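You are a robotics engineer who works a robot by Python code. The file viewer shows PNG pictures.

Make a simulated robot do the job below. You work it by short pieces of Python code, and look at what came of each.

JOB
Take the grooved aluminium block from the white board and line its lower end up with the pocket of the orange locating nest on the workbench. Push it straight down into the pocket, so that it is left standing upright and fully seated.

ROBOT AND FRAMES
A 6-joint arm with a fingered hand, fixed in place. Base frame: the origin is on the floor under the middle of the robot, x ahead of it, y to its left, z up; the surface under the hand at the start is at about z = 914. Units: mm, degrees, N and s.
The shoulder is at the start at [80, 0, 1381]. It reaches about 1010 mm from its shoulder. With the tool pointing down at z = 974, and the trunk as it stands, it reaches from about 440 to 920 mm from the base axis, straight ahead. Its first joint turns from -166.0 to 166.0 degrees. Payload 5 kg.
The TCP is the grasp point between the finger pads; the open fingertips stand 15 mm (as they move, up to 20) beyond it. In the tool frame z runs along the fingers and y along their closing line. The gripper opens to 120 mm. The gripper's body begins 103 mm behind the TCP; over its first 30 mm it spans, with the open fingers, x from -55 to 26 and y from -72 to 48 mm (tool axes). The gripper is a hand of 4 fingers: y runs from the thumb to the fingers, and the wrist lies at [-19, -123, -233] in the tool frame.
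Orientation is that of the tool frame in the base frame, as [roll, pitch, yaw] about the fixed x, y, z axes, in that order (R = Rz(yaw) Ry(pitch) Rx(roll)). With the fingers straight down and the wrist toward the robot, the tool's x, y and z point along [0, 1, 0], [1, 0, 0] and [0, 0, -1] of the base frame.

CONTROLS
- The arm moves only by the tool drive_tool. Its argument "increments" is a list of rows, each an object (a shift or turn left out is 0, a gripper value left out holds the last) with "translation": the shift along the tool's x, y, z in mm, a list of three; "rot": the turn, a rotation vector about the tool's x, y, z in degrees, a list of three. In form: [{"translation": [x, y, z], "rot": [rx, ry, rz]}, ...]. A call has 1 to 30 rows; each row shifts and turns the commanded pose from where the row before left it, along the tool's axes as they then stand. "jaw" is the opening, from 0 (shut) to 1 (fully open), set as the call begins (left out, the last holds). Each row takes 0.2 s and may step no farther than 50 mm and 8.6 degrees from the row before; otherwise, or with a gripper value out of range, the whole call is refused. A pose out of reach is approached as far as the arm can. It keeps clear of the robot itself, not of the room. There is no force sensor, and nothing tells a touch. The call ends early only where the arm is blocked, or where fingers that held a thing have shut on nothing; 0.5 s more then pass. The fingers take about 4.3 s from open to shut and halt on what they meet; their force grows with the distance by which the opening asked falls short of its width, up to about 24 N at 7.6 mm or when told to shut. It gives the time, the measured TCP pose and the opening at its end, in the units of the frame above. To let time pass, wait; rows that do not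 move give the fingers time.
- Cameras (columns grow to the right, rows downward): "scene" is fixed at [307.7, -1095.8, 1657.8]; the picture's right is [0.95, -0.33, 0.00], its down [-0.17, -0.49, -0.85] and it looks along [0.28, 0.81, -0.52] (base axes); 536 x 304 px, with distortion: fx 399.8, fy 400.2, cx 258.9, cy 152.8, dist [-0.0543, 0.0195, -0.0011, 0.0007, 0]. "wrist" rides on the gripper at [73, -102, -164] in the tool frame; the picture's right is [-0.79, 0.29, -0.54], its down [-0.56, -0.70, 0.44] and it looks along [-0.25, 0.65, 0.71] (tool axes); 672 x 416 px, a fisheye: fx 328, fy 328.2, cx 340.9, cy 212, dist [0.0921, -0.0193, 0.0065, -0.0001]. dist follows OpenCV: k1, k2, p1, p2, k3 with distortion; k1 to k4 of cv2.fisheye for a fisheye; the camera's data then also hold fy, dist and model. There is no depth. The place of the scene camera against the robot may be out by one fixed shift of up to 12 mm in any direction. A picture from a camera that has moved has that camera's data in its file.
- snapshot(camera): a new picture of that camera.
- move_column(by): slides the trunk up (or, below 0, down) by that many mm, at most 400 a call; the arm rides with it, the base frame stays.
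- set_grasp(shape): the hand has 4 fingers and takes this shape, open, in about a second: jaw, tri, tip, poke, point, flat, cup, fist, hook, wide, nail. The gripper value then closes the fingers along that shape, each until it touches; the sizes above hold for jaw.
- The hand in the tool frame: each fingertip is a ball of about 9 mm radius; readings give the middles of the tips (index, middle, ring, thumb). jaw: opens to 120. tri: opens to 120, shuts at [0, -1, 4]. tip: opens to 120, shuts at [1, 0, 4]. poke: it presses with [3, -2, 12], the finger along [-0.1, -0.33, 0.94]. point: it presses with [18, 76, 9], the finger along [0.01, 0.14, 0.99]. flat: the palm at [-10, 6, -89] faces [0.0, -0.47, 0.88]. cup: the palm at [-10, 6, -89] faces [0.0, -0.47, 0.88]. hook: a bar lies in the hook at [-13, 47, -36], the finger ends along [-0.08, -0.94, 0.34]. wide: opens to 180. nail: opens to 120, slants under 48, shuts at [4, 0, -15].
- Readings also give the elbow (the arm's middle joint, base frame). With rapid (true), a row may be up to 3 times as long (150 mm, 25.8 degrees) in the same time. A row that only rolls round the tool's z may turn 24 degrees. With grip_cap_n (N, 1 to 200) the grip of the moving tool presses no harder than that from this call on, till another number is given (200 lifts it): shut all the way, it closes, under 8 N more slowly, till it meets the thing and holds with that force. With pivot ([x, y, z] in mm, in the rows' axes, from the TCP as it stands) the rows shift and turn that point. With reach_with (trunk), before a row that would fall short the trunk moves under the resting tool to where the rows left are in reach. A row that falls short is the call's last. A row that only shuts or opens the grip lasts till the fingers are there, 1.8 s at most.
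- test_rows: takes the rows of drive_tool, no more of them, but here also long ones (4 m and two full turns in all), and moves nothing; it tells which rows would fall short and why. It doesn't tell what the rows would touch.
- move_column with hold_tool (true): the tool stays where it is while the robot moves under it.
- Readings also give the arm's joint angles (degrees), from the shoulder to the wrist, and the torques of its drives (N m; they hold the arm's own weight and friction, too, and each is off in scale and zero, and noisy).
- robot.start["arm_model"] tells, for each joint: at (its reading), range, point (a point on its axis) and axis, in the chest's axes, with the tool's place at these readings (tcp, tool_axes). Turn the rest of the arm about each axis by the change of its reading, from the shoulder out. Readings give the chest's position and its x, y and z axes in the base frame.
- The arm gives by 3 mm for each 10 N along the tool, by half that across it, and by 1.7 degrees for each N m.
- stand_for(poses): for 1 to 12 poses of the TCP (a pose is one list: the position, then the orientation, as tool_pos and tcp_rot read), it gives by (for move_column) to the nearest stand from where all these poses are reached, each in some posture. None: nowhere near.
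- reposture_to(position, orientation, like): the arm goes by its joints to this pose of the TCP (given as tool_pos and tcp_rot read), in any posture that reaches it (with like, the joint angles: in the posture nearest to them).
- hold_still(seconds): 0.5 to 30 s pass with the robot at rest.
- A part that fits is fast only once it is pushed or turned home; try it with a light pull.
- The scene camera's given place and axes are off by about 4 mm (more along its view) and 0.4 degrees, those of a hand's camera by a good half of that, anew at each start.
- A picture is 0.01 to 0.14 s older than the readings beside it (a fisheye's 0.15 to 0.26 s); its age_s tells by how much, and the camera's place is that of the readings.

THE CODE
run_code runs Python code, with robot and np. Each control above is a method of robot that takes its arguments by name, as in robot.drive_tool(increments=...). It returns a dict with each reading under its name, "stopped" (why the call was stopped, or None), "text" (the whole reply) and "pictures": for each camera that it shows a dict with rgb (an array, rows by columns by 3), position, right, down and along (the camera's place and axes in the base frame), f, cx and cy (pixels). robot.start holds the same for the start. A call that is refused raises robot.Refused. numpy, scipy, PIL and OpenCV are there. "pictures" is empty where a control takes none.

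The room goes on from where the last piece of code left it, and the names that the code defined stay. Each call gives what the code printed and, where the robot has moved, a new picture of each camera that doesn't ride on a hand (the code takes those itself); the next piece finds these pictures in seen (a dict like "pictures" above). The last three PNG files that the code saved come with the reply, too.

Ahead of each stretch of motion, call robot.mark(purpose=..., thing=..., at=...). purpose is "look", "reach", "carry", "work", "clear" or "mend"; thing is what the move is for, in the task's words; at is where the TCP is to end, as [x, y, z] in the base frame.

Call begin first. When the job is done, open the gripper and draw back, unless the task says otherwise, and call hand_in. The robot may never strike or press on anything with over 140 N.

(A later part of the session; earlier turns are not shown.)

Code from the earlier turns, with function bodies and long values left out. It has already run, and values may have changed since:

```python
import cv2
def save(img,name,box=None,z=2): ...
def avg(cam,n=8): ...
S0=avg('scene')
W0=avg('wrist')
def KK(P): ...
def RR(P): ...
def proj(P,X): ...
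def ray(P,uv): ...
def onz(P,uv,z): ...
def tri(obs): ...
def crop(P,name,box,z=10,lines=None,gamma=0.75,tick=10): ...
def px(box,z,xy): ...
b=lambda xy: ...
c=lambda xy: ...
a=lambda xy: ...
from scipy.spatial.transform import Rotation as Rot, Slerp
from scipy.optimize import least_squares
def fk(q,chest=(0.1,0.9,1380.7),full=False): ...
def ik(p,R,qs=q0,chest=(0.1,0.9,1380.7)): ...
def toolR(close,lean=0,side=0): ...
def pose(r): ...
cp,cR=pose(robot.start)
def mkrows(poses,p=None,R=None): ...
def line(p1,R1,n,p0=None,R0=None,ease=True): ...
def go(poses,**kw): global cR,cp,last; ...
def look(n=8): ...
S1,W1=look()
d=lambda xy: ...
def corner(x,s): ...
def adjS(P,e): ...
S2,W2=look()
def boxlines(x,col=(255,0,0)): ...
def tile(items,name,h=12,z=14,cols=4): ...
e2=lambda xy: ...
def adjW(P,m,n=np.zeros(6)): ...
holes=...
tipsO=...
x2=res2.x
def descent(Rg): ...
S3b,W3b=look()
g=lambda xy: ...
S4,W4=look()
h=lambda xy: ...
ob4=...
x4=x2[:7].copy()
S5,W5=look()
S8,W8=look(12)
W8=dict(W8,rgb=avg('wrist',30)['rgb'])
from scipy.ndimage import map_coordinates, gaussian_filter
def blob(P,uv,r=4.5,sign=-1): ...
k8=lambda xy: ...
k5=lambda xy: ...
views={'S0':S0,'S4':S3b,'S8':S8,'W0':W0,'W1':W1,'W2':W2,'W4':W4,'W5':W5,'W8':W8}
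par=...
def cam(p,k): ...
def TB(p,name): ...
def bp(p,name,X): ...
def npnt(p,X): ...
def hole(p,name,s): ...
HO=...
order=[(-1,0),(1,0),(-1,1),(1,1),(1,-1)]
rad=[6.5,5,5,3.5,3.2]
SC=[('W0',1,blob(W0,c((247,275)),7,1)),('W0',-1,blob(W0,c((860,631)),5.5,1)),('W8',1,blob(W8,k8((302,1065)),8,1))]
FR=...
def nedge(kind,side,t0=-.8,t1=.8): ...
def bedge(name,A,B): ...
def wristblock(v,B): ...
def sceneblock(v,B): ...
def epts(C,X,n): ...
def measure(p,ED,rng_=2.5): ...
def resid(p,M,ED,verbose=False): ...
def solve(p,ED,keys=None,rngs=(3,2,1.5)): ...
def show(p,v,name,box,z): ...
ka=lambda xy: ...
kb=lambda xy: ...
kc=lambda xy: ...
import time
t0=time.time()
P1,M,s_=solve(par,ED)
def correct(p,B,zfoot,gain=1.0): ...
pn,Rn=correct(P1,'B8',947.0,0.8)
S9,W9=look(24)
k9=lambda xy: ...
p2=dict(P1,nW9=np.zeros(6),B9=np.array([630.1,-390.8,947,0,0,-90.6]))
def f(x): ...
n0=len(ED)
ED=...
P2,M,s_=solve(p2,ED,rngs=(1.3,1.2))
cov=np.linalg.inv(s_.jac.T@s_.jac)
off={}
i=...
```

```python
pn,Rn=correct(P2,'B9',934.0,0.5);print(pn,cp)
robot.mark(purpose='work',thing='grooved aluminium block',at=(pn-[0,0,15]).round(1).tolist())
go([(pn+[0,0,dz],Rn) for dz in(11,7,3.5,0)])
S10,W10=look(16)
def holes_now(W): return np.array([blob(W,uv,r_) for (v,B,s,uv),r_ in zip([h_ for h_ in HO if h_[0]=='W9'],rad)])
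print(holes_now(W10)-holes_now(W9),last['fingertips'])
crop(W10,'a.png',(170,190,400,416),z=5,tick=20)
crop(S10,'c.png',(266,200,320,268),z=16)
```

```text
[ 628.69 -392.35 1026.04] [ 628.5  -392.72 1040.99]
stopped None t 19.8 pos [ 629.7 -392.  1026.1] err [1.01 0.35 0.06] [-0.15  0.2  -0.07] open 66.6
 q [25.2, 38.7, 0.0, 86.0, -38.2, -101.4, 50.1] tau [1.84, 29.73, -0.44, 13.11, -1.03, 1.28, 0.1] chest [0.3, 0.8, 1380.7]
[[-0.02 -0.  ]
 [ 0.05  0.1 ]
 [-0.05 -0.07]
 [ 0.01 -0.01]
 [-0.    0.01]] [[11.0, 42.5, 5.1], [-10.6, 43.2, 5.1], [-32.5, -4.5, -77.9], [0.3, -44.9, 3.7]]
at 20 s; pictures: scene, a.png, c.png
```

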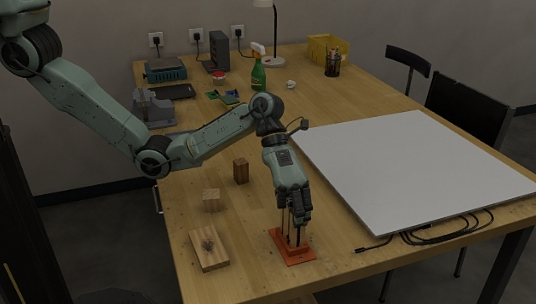

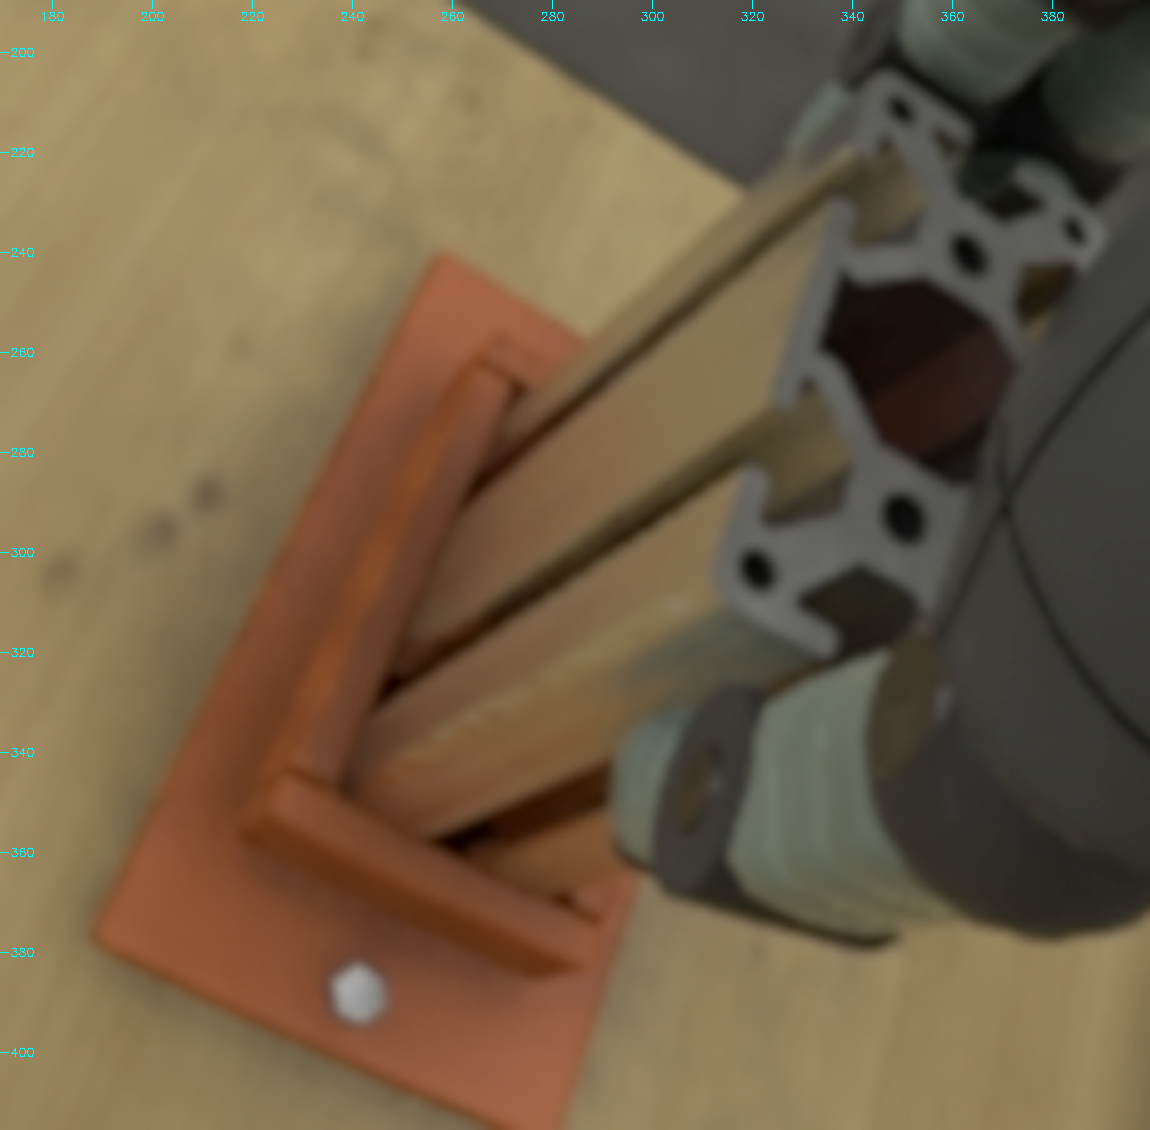

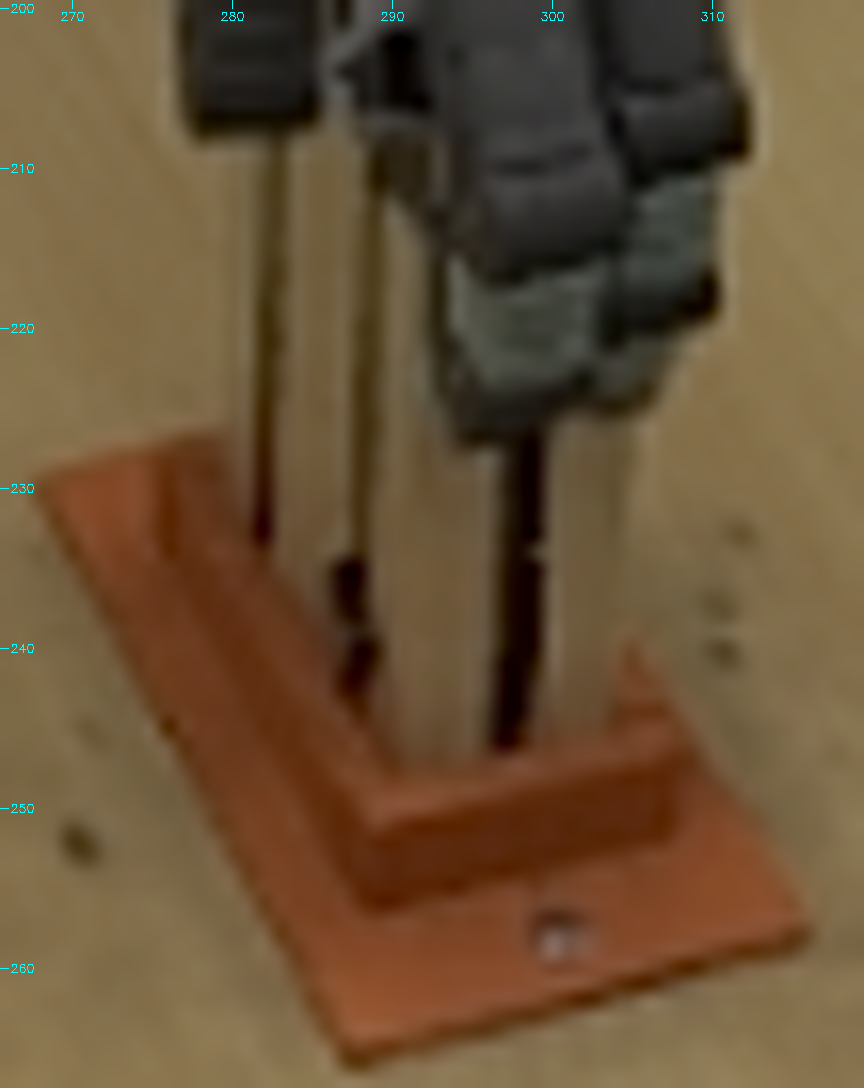

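```python
robot.mark(purpose='work',thing='grooved aluminium block',at=(cp-[0,0,16]).round(1).tolist())
go([(cp-[0,0,dz],cR) for dz in(5,10,14,17,19)])
S11,W11=look(16)
print(holes_now(W11)-holes_now(W9),last['fingertips'])
crop(W11,'a.png',(170,190,400,416),z=5,tick=20)
crop(S11,'c.png',(266,200,320,268),z=16)
spotX={k:tri([(cam(P2,v),uv) for v,uv in FR[k]])[0] for k in('spot2','spot3','spot4')}
def track(W,guess,hs=order,rs=rad,uv0=None,edges=True):
    views['Wx']=W;p=dict(P2,nWx=np.zeros(6),Bx=np.array(guess,float));n=p['nest']
    pts=list(spotX.values())+[npnt(p,[n[10],0,n[11]])];C=cam(p,'Wx')
    uvs=[blob(W,proj(C,X)[0],6) for X in pts[:3]]+[blob(W,proj(C,pts[3])[0],9,1)]
    hu=holes_now(W) if uv0 is None else np.array([blob(W,u,r_) for u,r_ in zip(uv0,rs)])
    E=[('Wx',fn,k) for v,fn,k in ED if v=='W9' and fn.name[:2] in('pl','ou')]
    if edges: E+=[('Wx',bedge('Bx','(-c-s,w,30)','(-c-s,w,95)'),5),('Wx',bedge('Bx','(c-s,w,30)','(c-s,w,100)'),5),('Wx',bedge('Bx','(-l,s,28)','(-l,s,50)'),2)]
    x=np.r_[np.zeros(6),guess];M=None
    def f(x):
        q=dict(p,nWx=x[:6],Bx=x[6:]);C=cam(q,'Wx')
        r=list(((proj(C,pts)-uvs)/.4).ravel())+list(((proj(C,[hole(q,'Bx',s) for s in hs])-hu)/.2).ravel())
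        if M is not None:
            for (v,fn,k),(u,nv,wt) in zip(E,M): r+=list((epts(C,fn(q),k)-u)@nv*wt/.45)
        return np.r_[r,x[:6]/[.6,.6,.6,.15,.15,.15],(x[6:8]-n[:2])/.7]
    for it in range(3):
        s=least_squares(f,x,loss='soft_l1',f_scale=1.5);x=s.x;q=dict(p,nWx=x[:6],Bx=x[6:]);M=measure(q,E,2)
    print('cam',x[:6],'block',x[6:],'+-',np.sqrt(np.diag(np.linalg.inv(s.jac.T@s.jac)))[6:],'cost',s.cost);return q
track(W10,[630,-390,934,0,0,-90.4]);q11=track(W11,[630,-390,919,0,0,-90.4])
```

```text
stopped None t 21.0 pos [ 629.2 -392.1 1011. ] err [0.51 0.25 3.96] [-0.36 -0.1   0.03] open 66.0
 q [25.2, 37.7, 0.0, 84.9, -37.9, -99.6, 51.5] tau [1.92, 24.33, -0.38, 9.11, -0.61, 0.34, -0.03] chest [0.1, 0.2, 1380.7]
[[ 0.1  -0.13]
 [ 0.46 -0.04]
 [ 0.14 -0.23]
 [ 0.1  -0.05]
 [ 0.16 -0.19]] [[11.0, 42.5, 5.1], [-10.6, 43.2, 5.1], [-32.5, -4.5, -77.9], [0.3, -44.9, 3.7]]
cam [-0.27 -0.25 -0.59  0.02  0.06 -0.02] block [ 630.   -389.9   933.77    0.1    -0.08  -90.2 ] +- [0.33 0.52 0.52 0.19 0.16 0.15] cost 3.602090592835918
cam [-0.41 -0.25  0.31 -0.02  0.13 -0.02] block [ 630.81 -390.22  920.04    0.01   -0.25  -90.32] +- [0.34 0.51 0.49 0.18 0.17 0.15] cost 17.886383437921573
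at 21 s; pictures: scene, a.png, c.png
```

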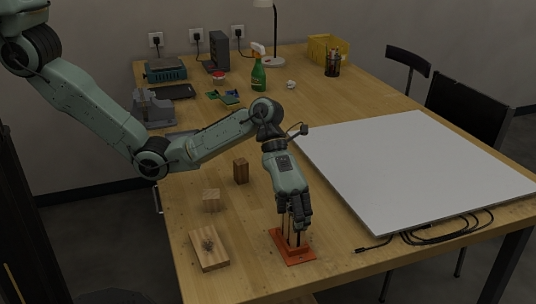

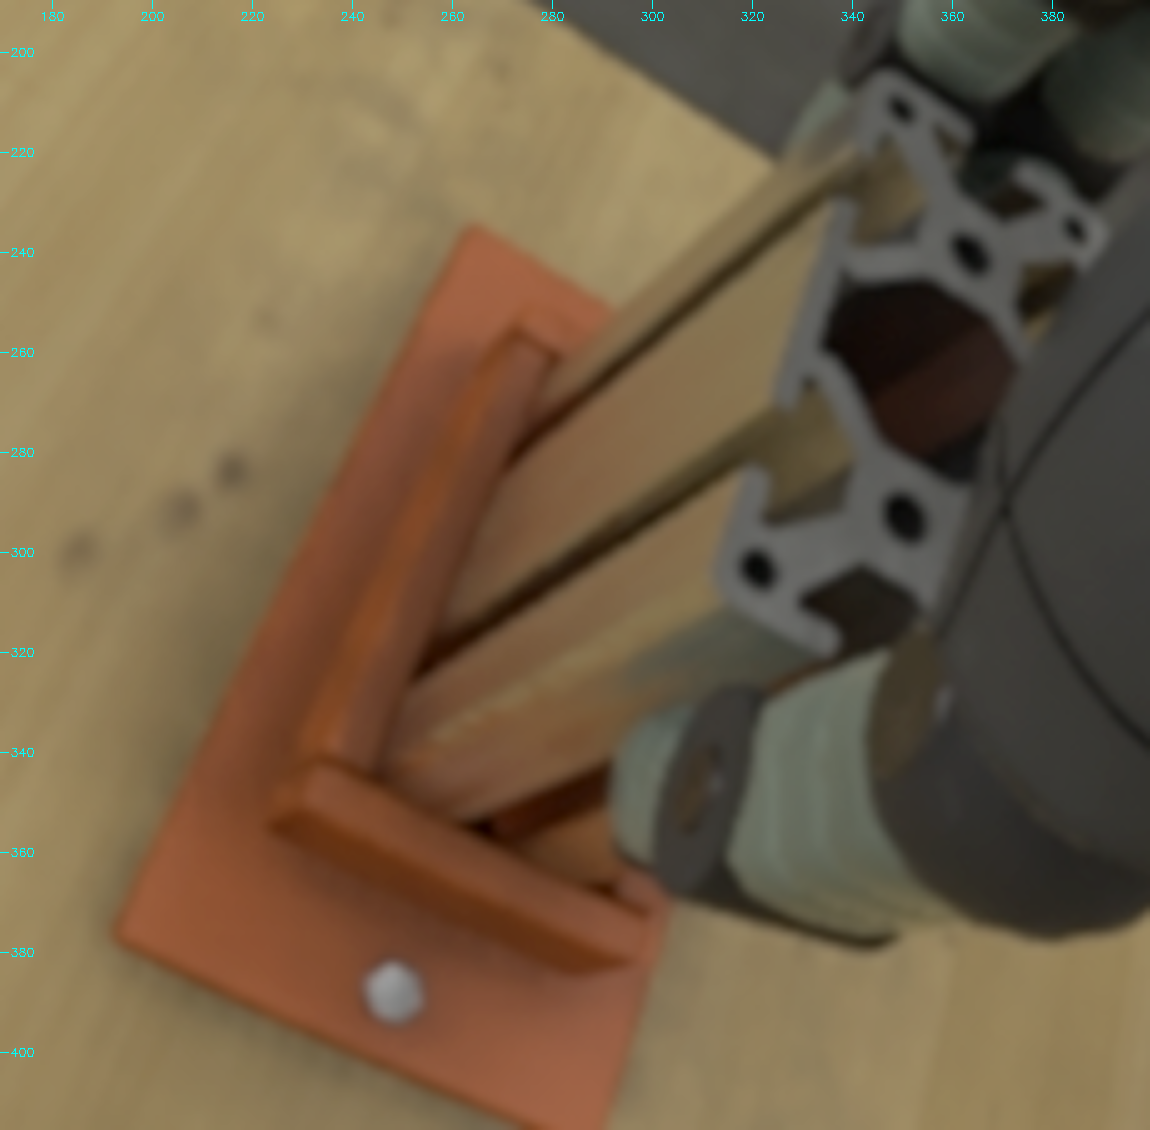

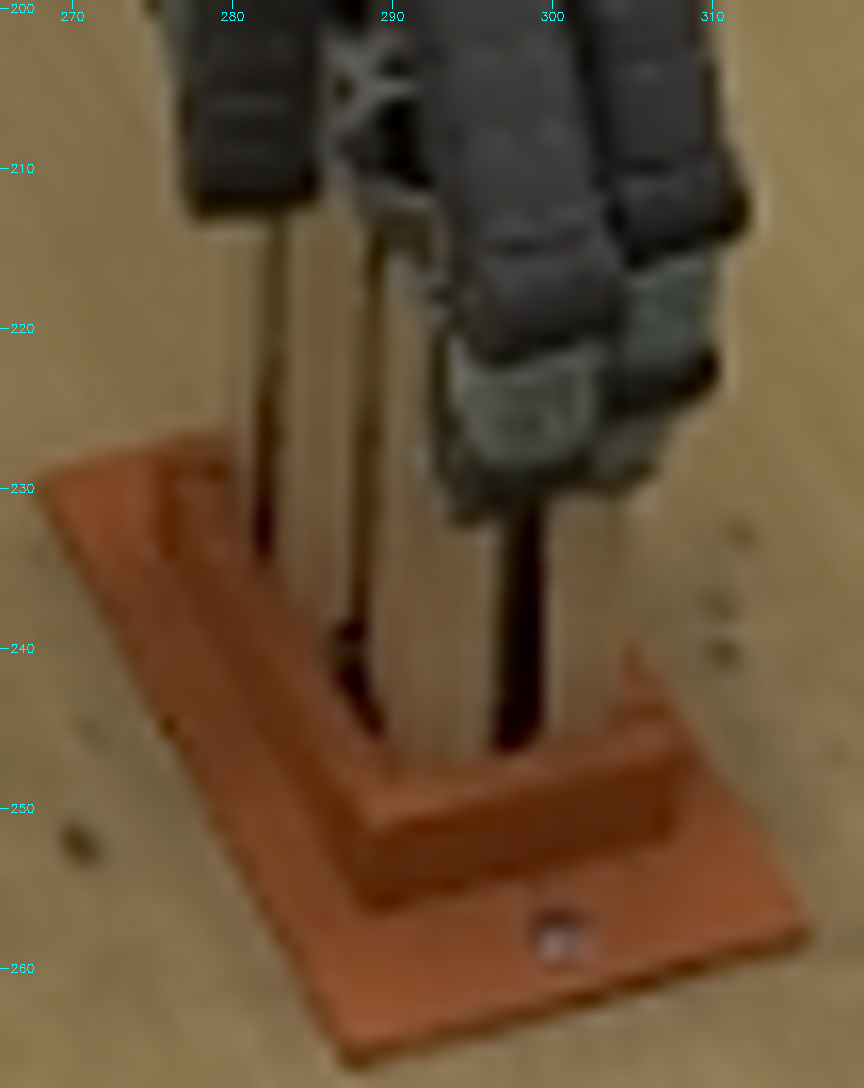

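```python
robot.mark(purpose='work',thing='grooved aluminium block',at=[628.7,-392.3,1011])
go([(cp-[0,0,dz],cR) for dz in(2,4)])
S12,W12=look(16)
print(holes_now(W12)-holes_now(W9),last['fingertips'])
q12=track(W12,[630,-390,919,0,0,-90.4])
for W in (W10,W11,W12): print(W['position'],blob(W,k9((385,992)),10,1))
crop(W12,'a.png',(170,190,400,416),z=5,tick=20)
crop(S12,'c.png',(266,200,320,268),z=16)
```

```text
stopped None t 21.5 pos [ 629.1 -392.1 1010.7] err [0.41 0.25 7.66] [-0.36 -0.3   0.12] open 66.0
 q [25.2, 37.6, 0.0, 84.8, -37.9, -99.4, 51.7] tau [2.0, 18.75, -0.2, 5.93, 0.1, -0.16, -0.07] chest [-0.8, 1.3, 1380.5]
[[ 0.01 -0.55]
 [ 0.29 -0.64]
 [ 0.08 -0.5 ]
 [-0.11 -0.41]
 [ 0.08 -0.71]] [[11.0, 42.5, 5.1], [-10.6, 43.2, 5.1], [-32.5, -4.5, -77.9], [0.3, -44.9, 3.7]]
cam [ 0.16 -1.01 -0.09 -0.11 -0.03  0.07] block [ 630.85 -390.57  919.22   -0.08   -0.23  -90.12] +- [0.34 0.54 0.48 0.2  0.16 0.15] cost 4.5771877595089565
[ 703.3 -277.7 1181.1] [240.54 387.98]
[ 703.8 -277.8 1166.5] [247.42 387.13]
[ 702.2 -276.7 1165.7] [248.18 387.94]
at 22 s; pictures: scene, a.png, c.png
```

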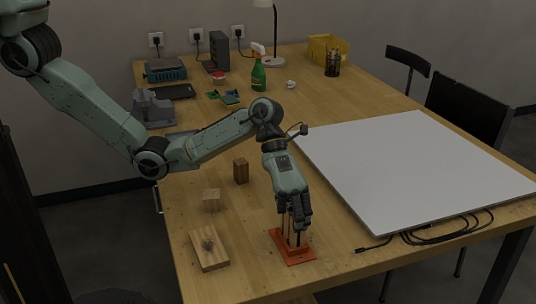

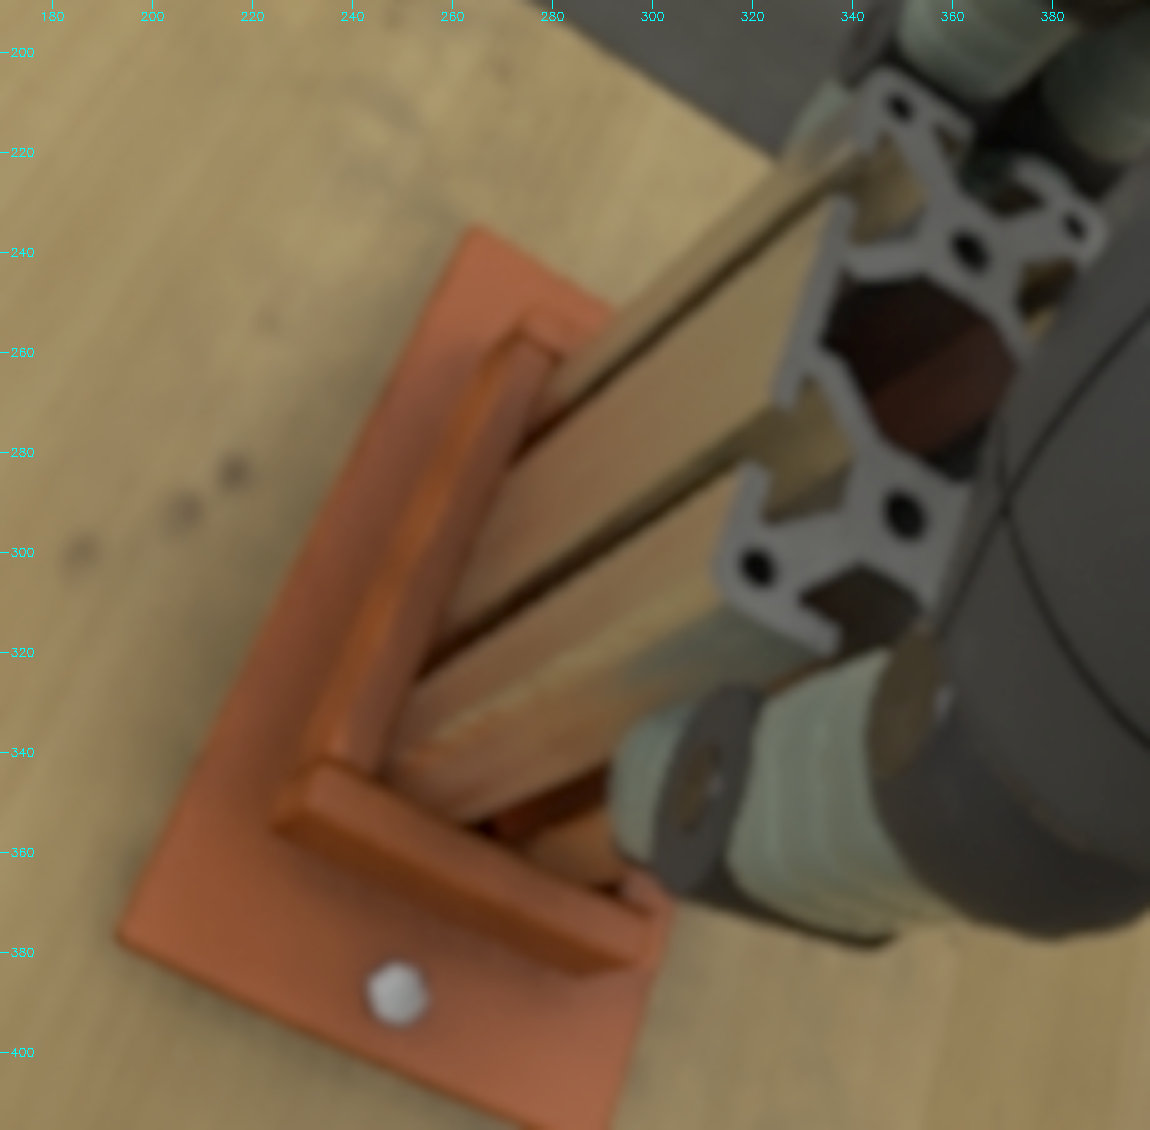

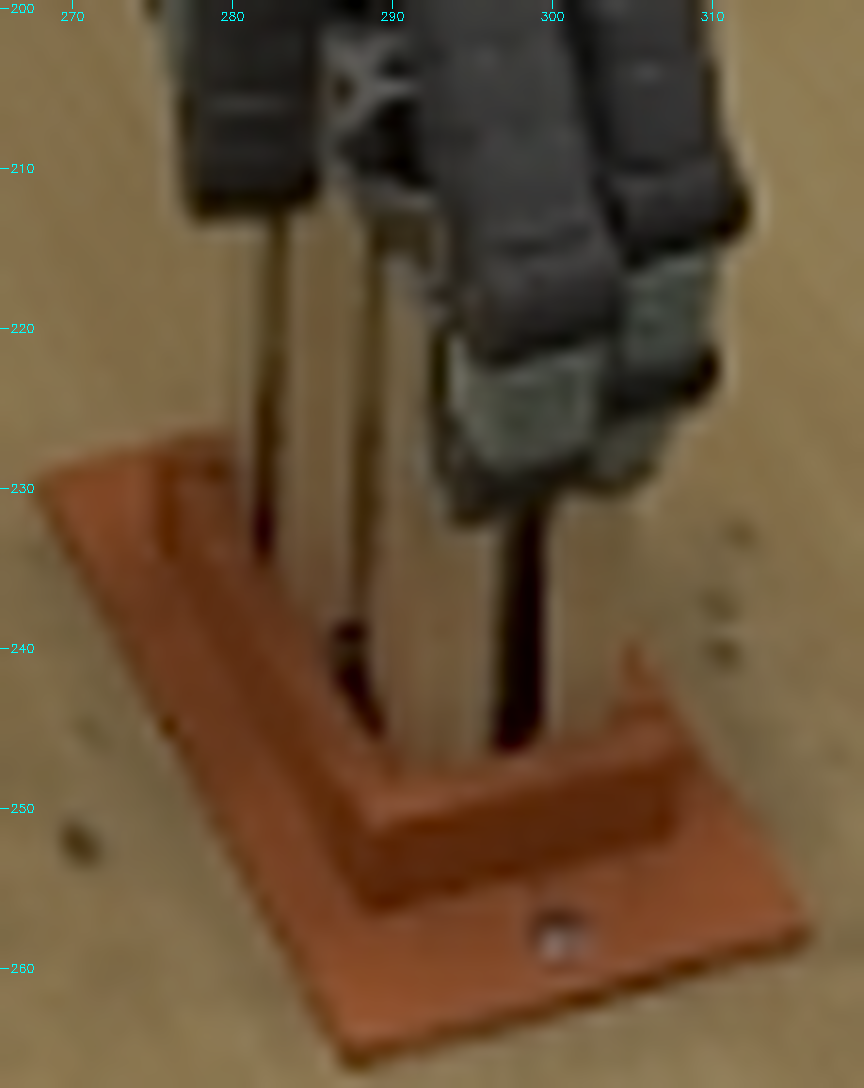

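```python
robot.mark(purpose='clear',thing='grooved aluminium block',at=[628.7,-392.3,1135])
pz=cp+[0,0,7.5]
r=go([(pz,cR)]*4,jaw=0.9)
assert r['opening']>90
go(line([cp[0],cp[1],1135],cR,6),jaw=1.0)
S13,W13=look(16)
crop(W13,'a.png',(130,200,400,416),z=4,tick=20)
crop(S13,'c.png',(256,170,330,272),z=11)
```

```text
stopped None t 22.8 pos [ 627.6 -391.1 1012. ] err [-1.09  1.25  1.46] [-0.25  0.1   0.03] open 101.3
 q [25.2, 37.5, 0.0, 85.3, -37.9, -99.9, 51.3] tau [1.59, 27.16, -0.54, 12.34, -0.8, 0.91, 0.0] chest [0.4, -0.5, 1380.2]
stopped None t 24.4 pos [ 627.5 -391.1 1135.4] err [-1.19  1.25  0.4 ] [-0.35  0.1   0.03] open 117.7
 q [25.2, 47.5, 0.0, 89.8, -40.4, -111.0, 41.9] tau [1.73, 28.6, -0.41, 9.91, -0.63, 1.02, -0.02] chest [0.5, -0.5, 1380.2]
at 24 s; pictures: scene, a.png, c.png
```

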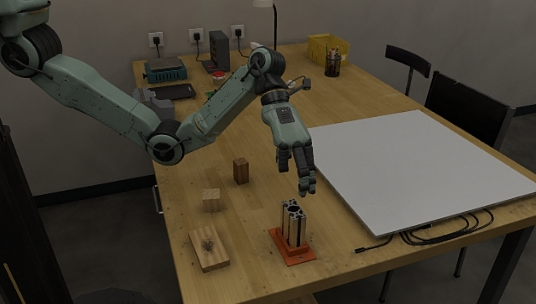

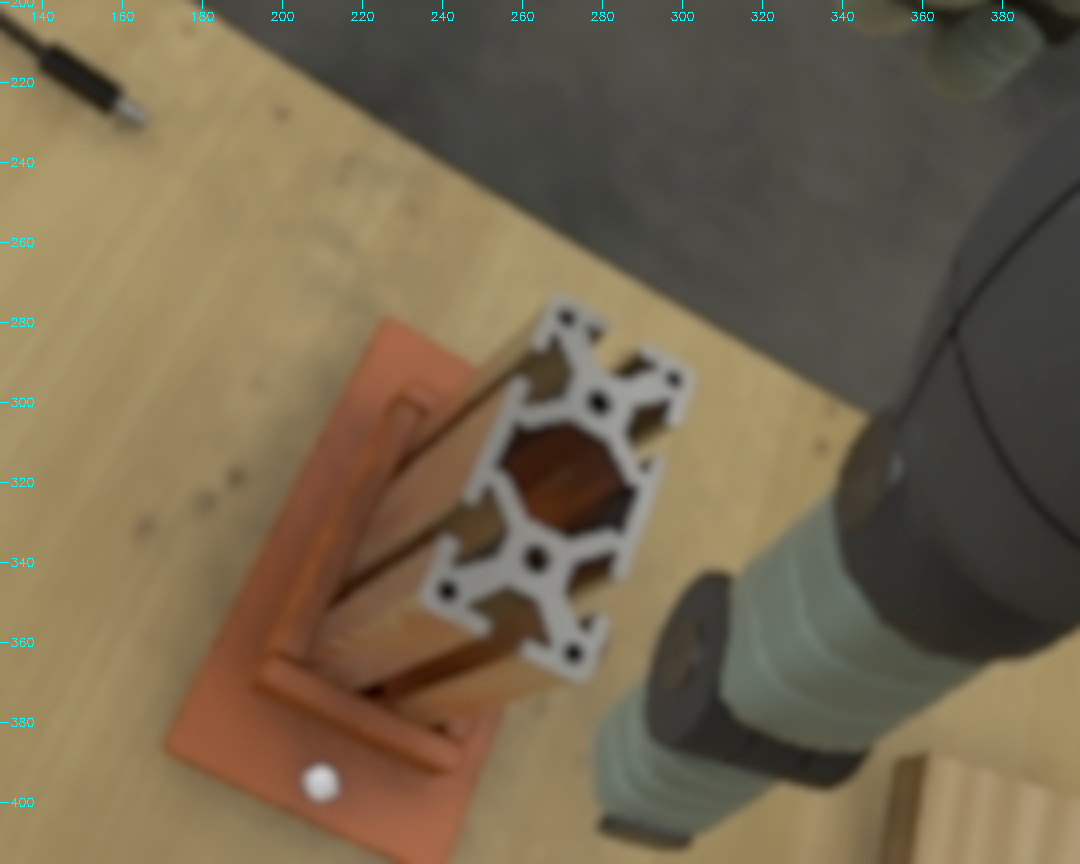

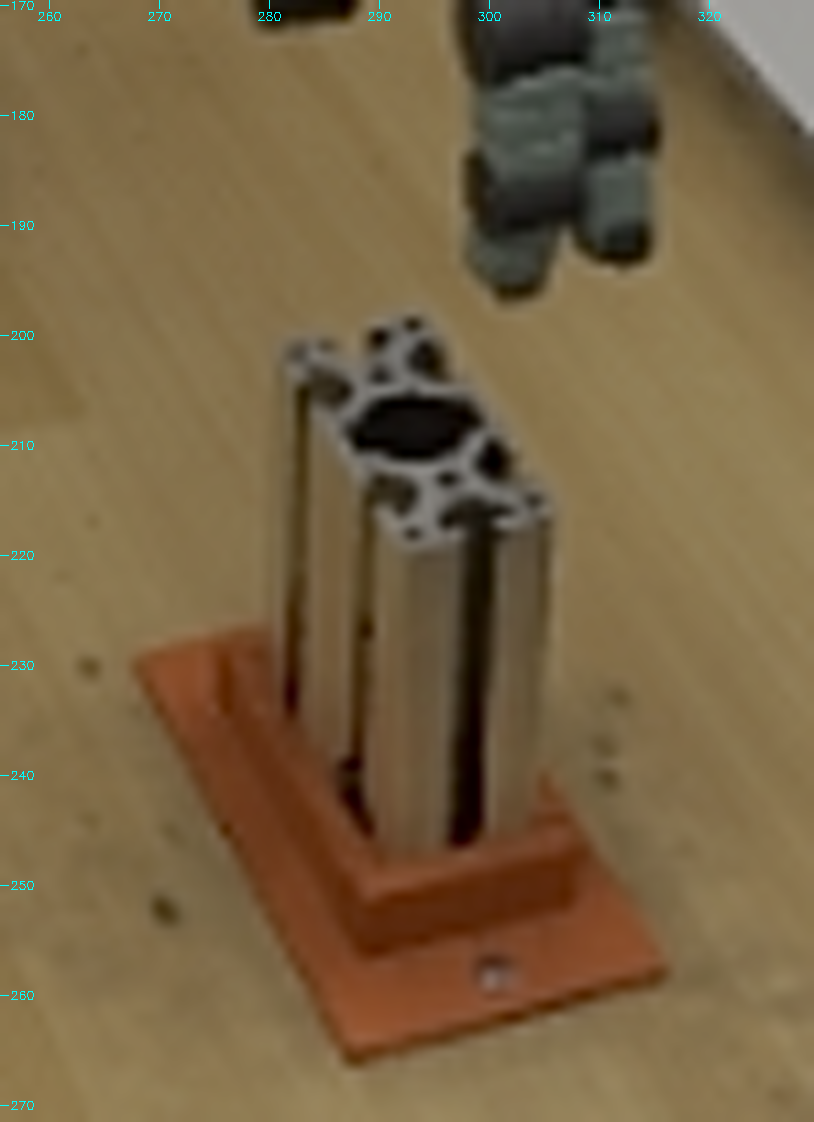

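```python
kk=lambda xy:px((130,200),4,xy);ks=lambda xy:px((256,170),11,xy)
q13=track(W13,[630.5,-390.4,919.5,0,0,-90.3],hs=order+[(-1,-1)],rs=[4.8,4,3.8,3,3,3.5],uv0=[kk(u) for u in((537,558),(599,402),(447,592),(567,317),(674,379),(573,653))])
for s,u,v in(((1,0),(599,402),(448,479)),((1,1),(567,317),(533,500)),((1,-1),(674,379),(414,533))):
    X,e=tri([(cam(q13,'Wx'),blob(W13,kk(u),3.2)),(adjS(S13,P2['eS']),ks(v))]);print(X,'foot',X[2]-P2['dim'][2],e)
save(np.vstack([S0['rgb'],S13['rgb']]),'a.png',z=2)
```

```text
cam [ 0.36 -0.42 -1.28 -0.02 -0.26  0.03] block [ 630.88 -390.54  921.18   -0.03   -0.31  -90.16] +- [0.42 0.61 0.94 0.26 0.21 0.19] cost 9.173913228922816
[ 630.09 -410.89 1034.96] foot 918.9037423866458 [np.float64(0.5085083361718752), np.float64(0.5085083361717461)]
[ 644.31 -424.88 1035.93] foot 919.8771978419599 [np.float64(0.36459318970641375), np.float64(0.364593189706332)]
[ 615.76 -425.25 1035.14] foot 919.0858426124674 [np.float64(0.5014975442735561), np.float64(0.5014975442735335)]
at 24 s; pictures: a.png
```

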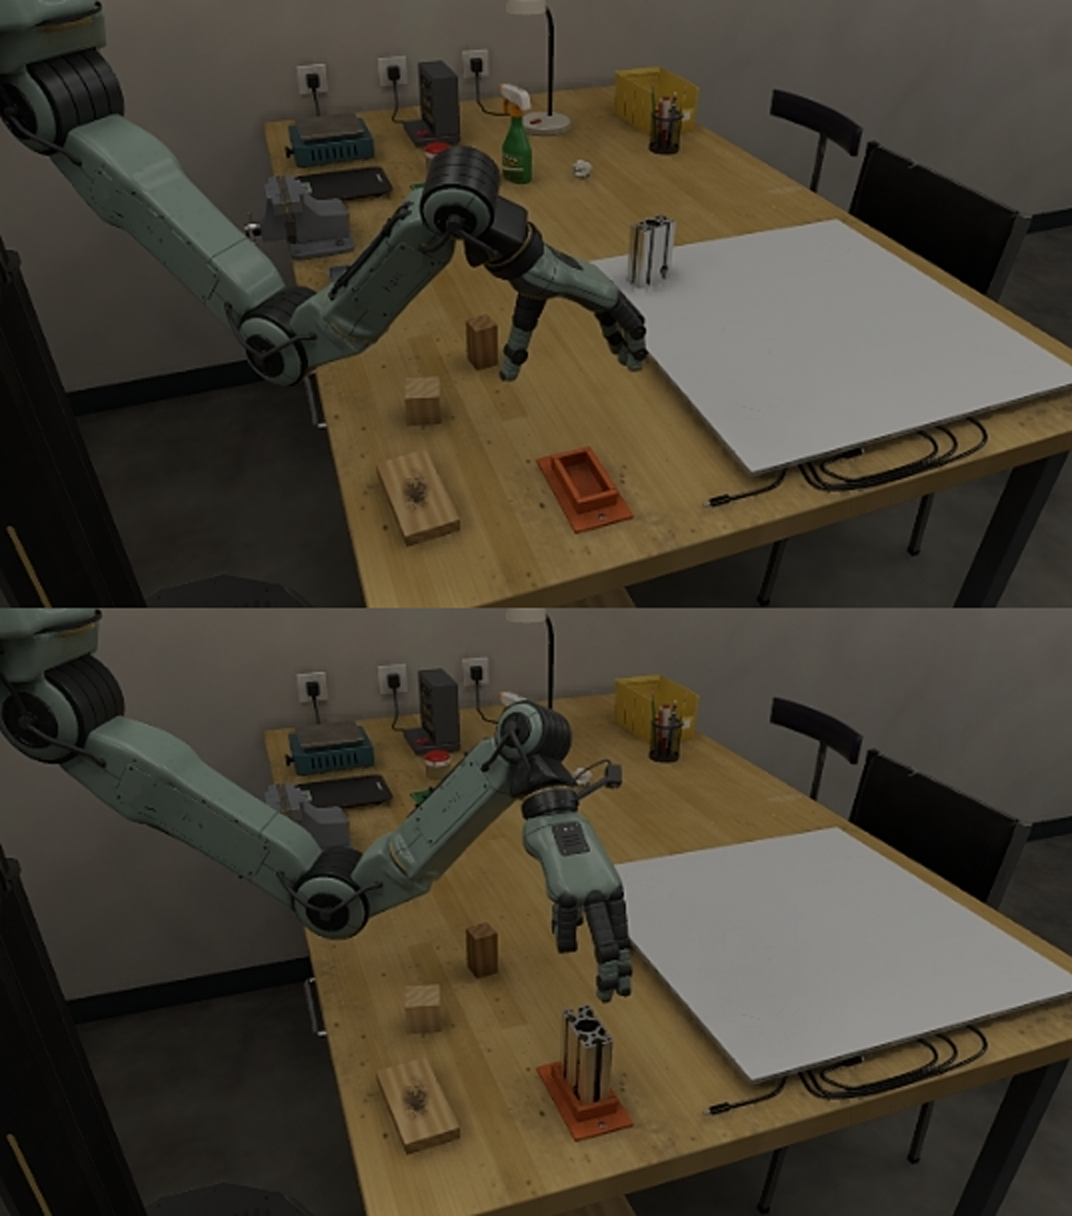

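Request:
hand_in()

```text
Handed in.
```

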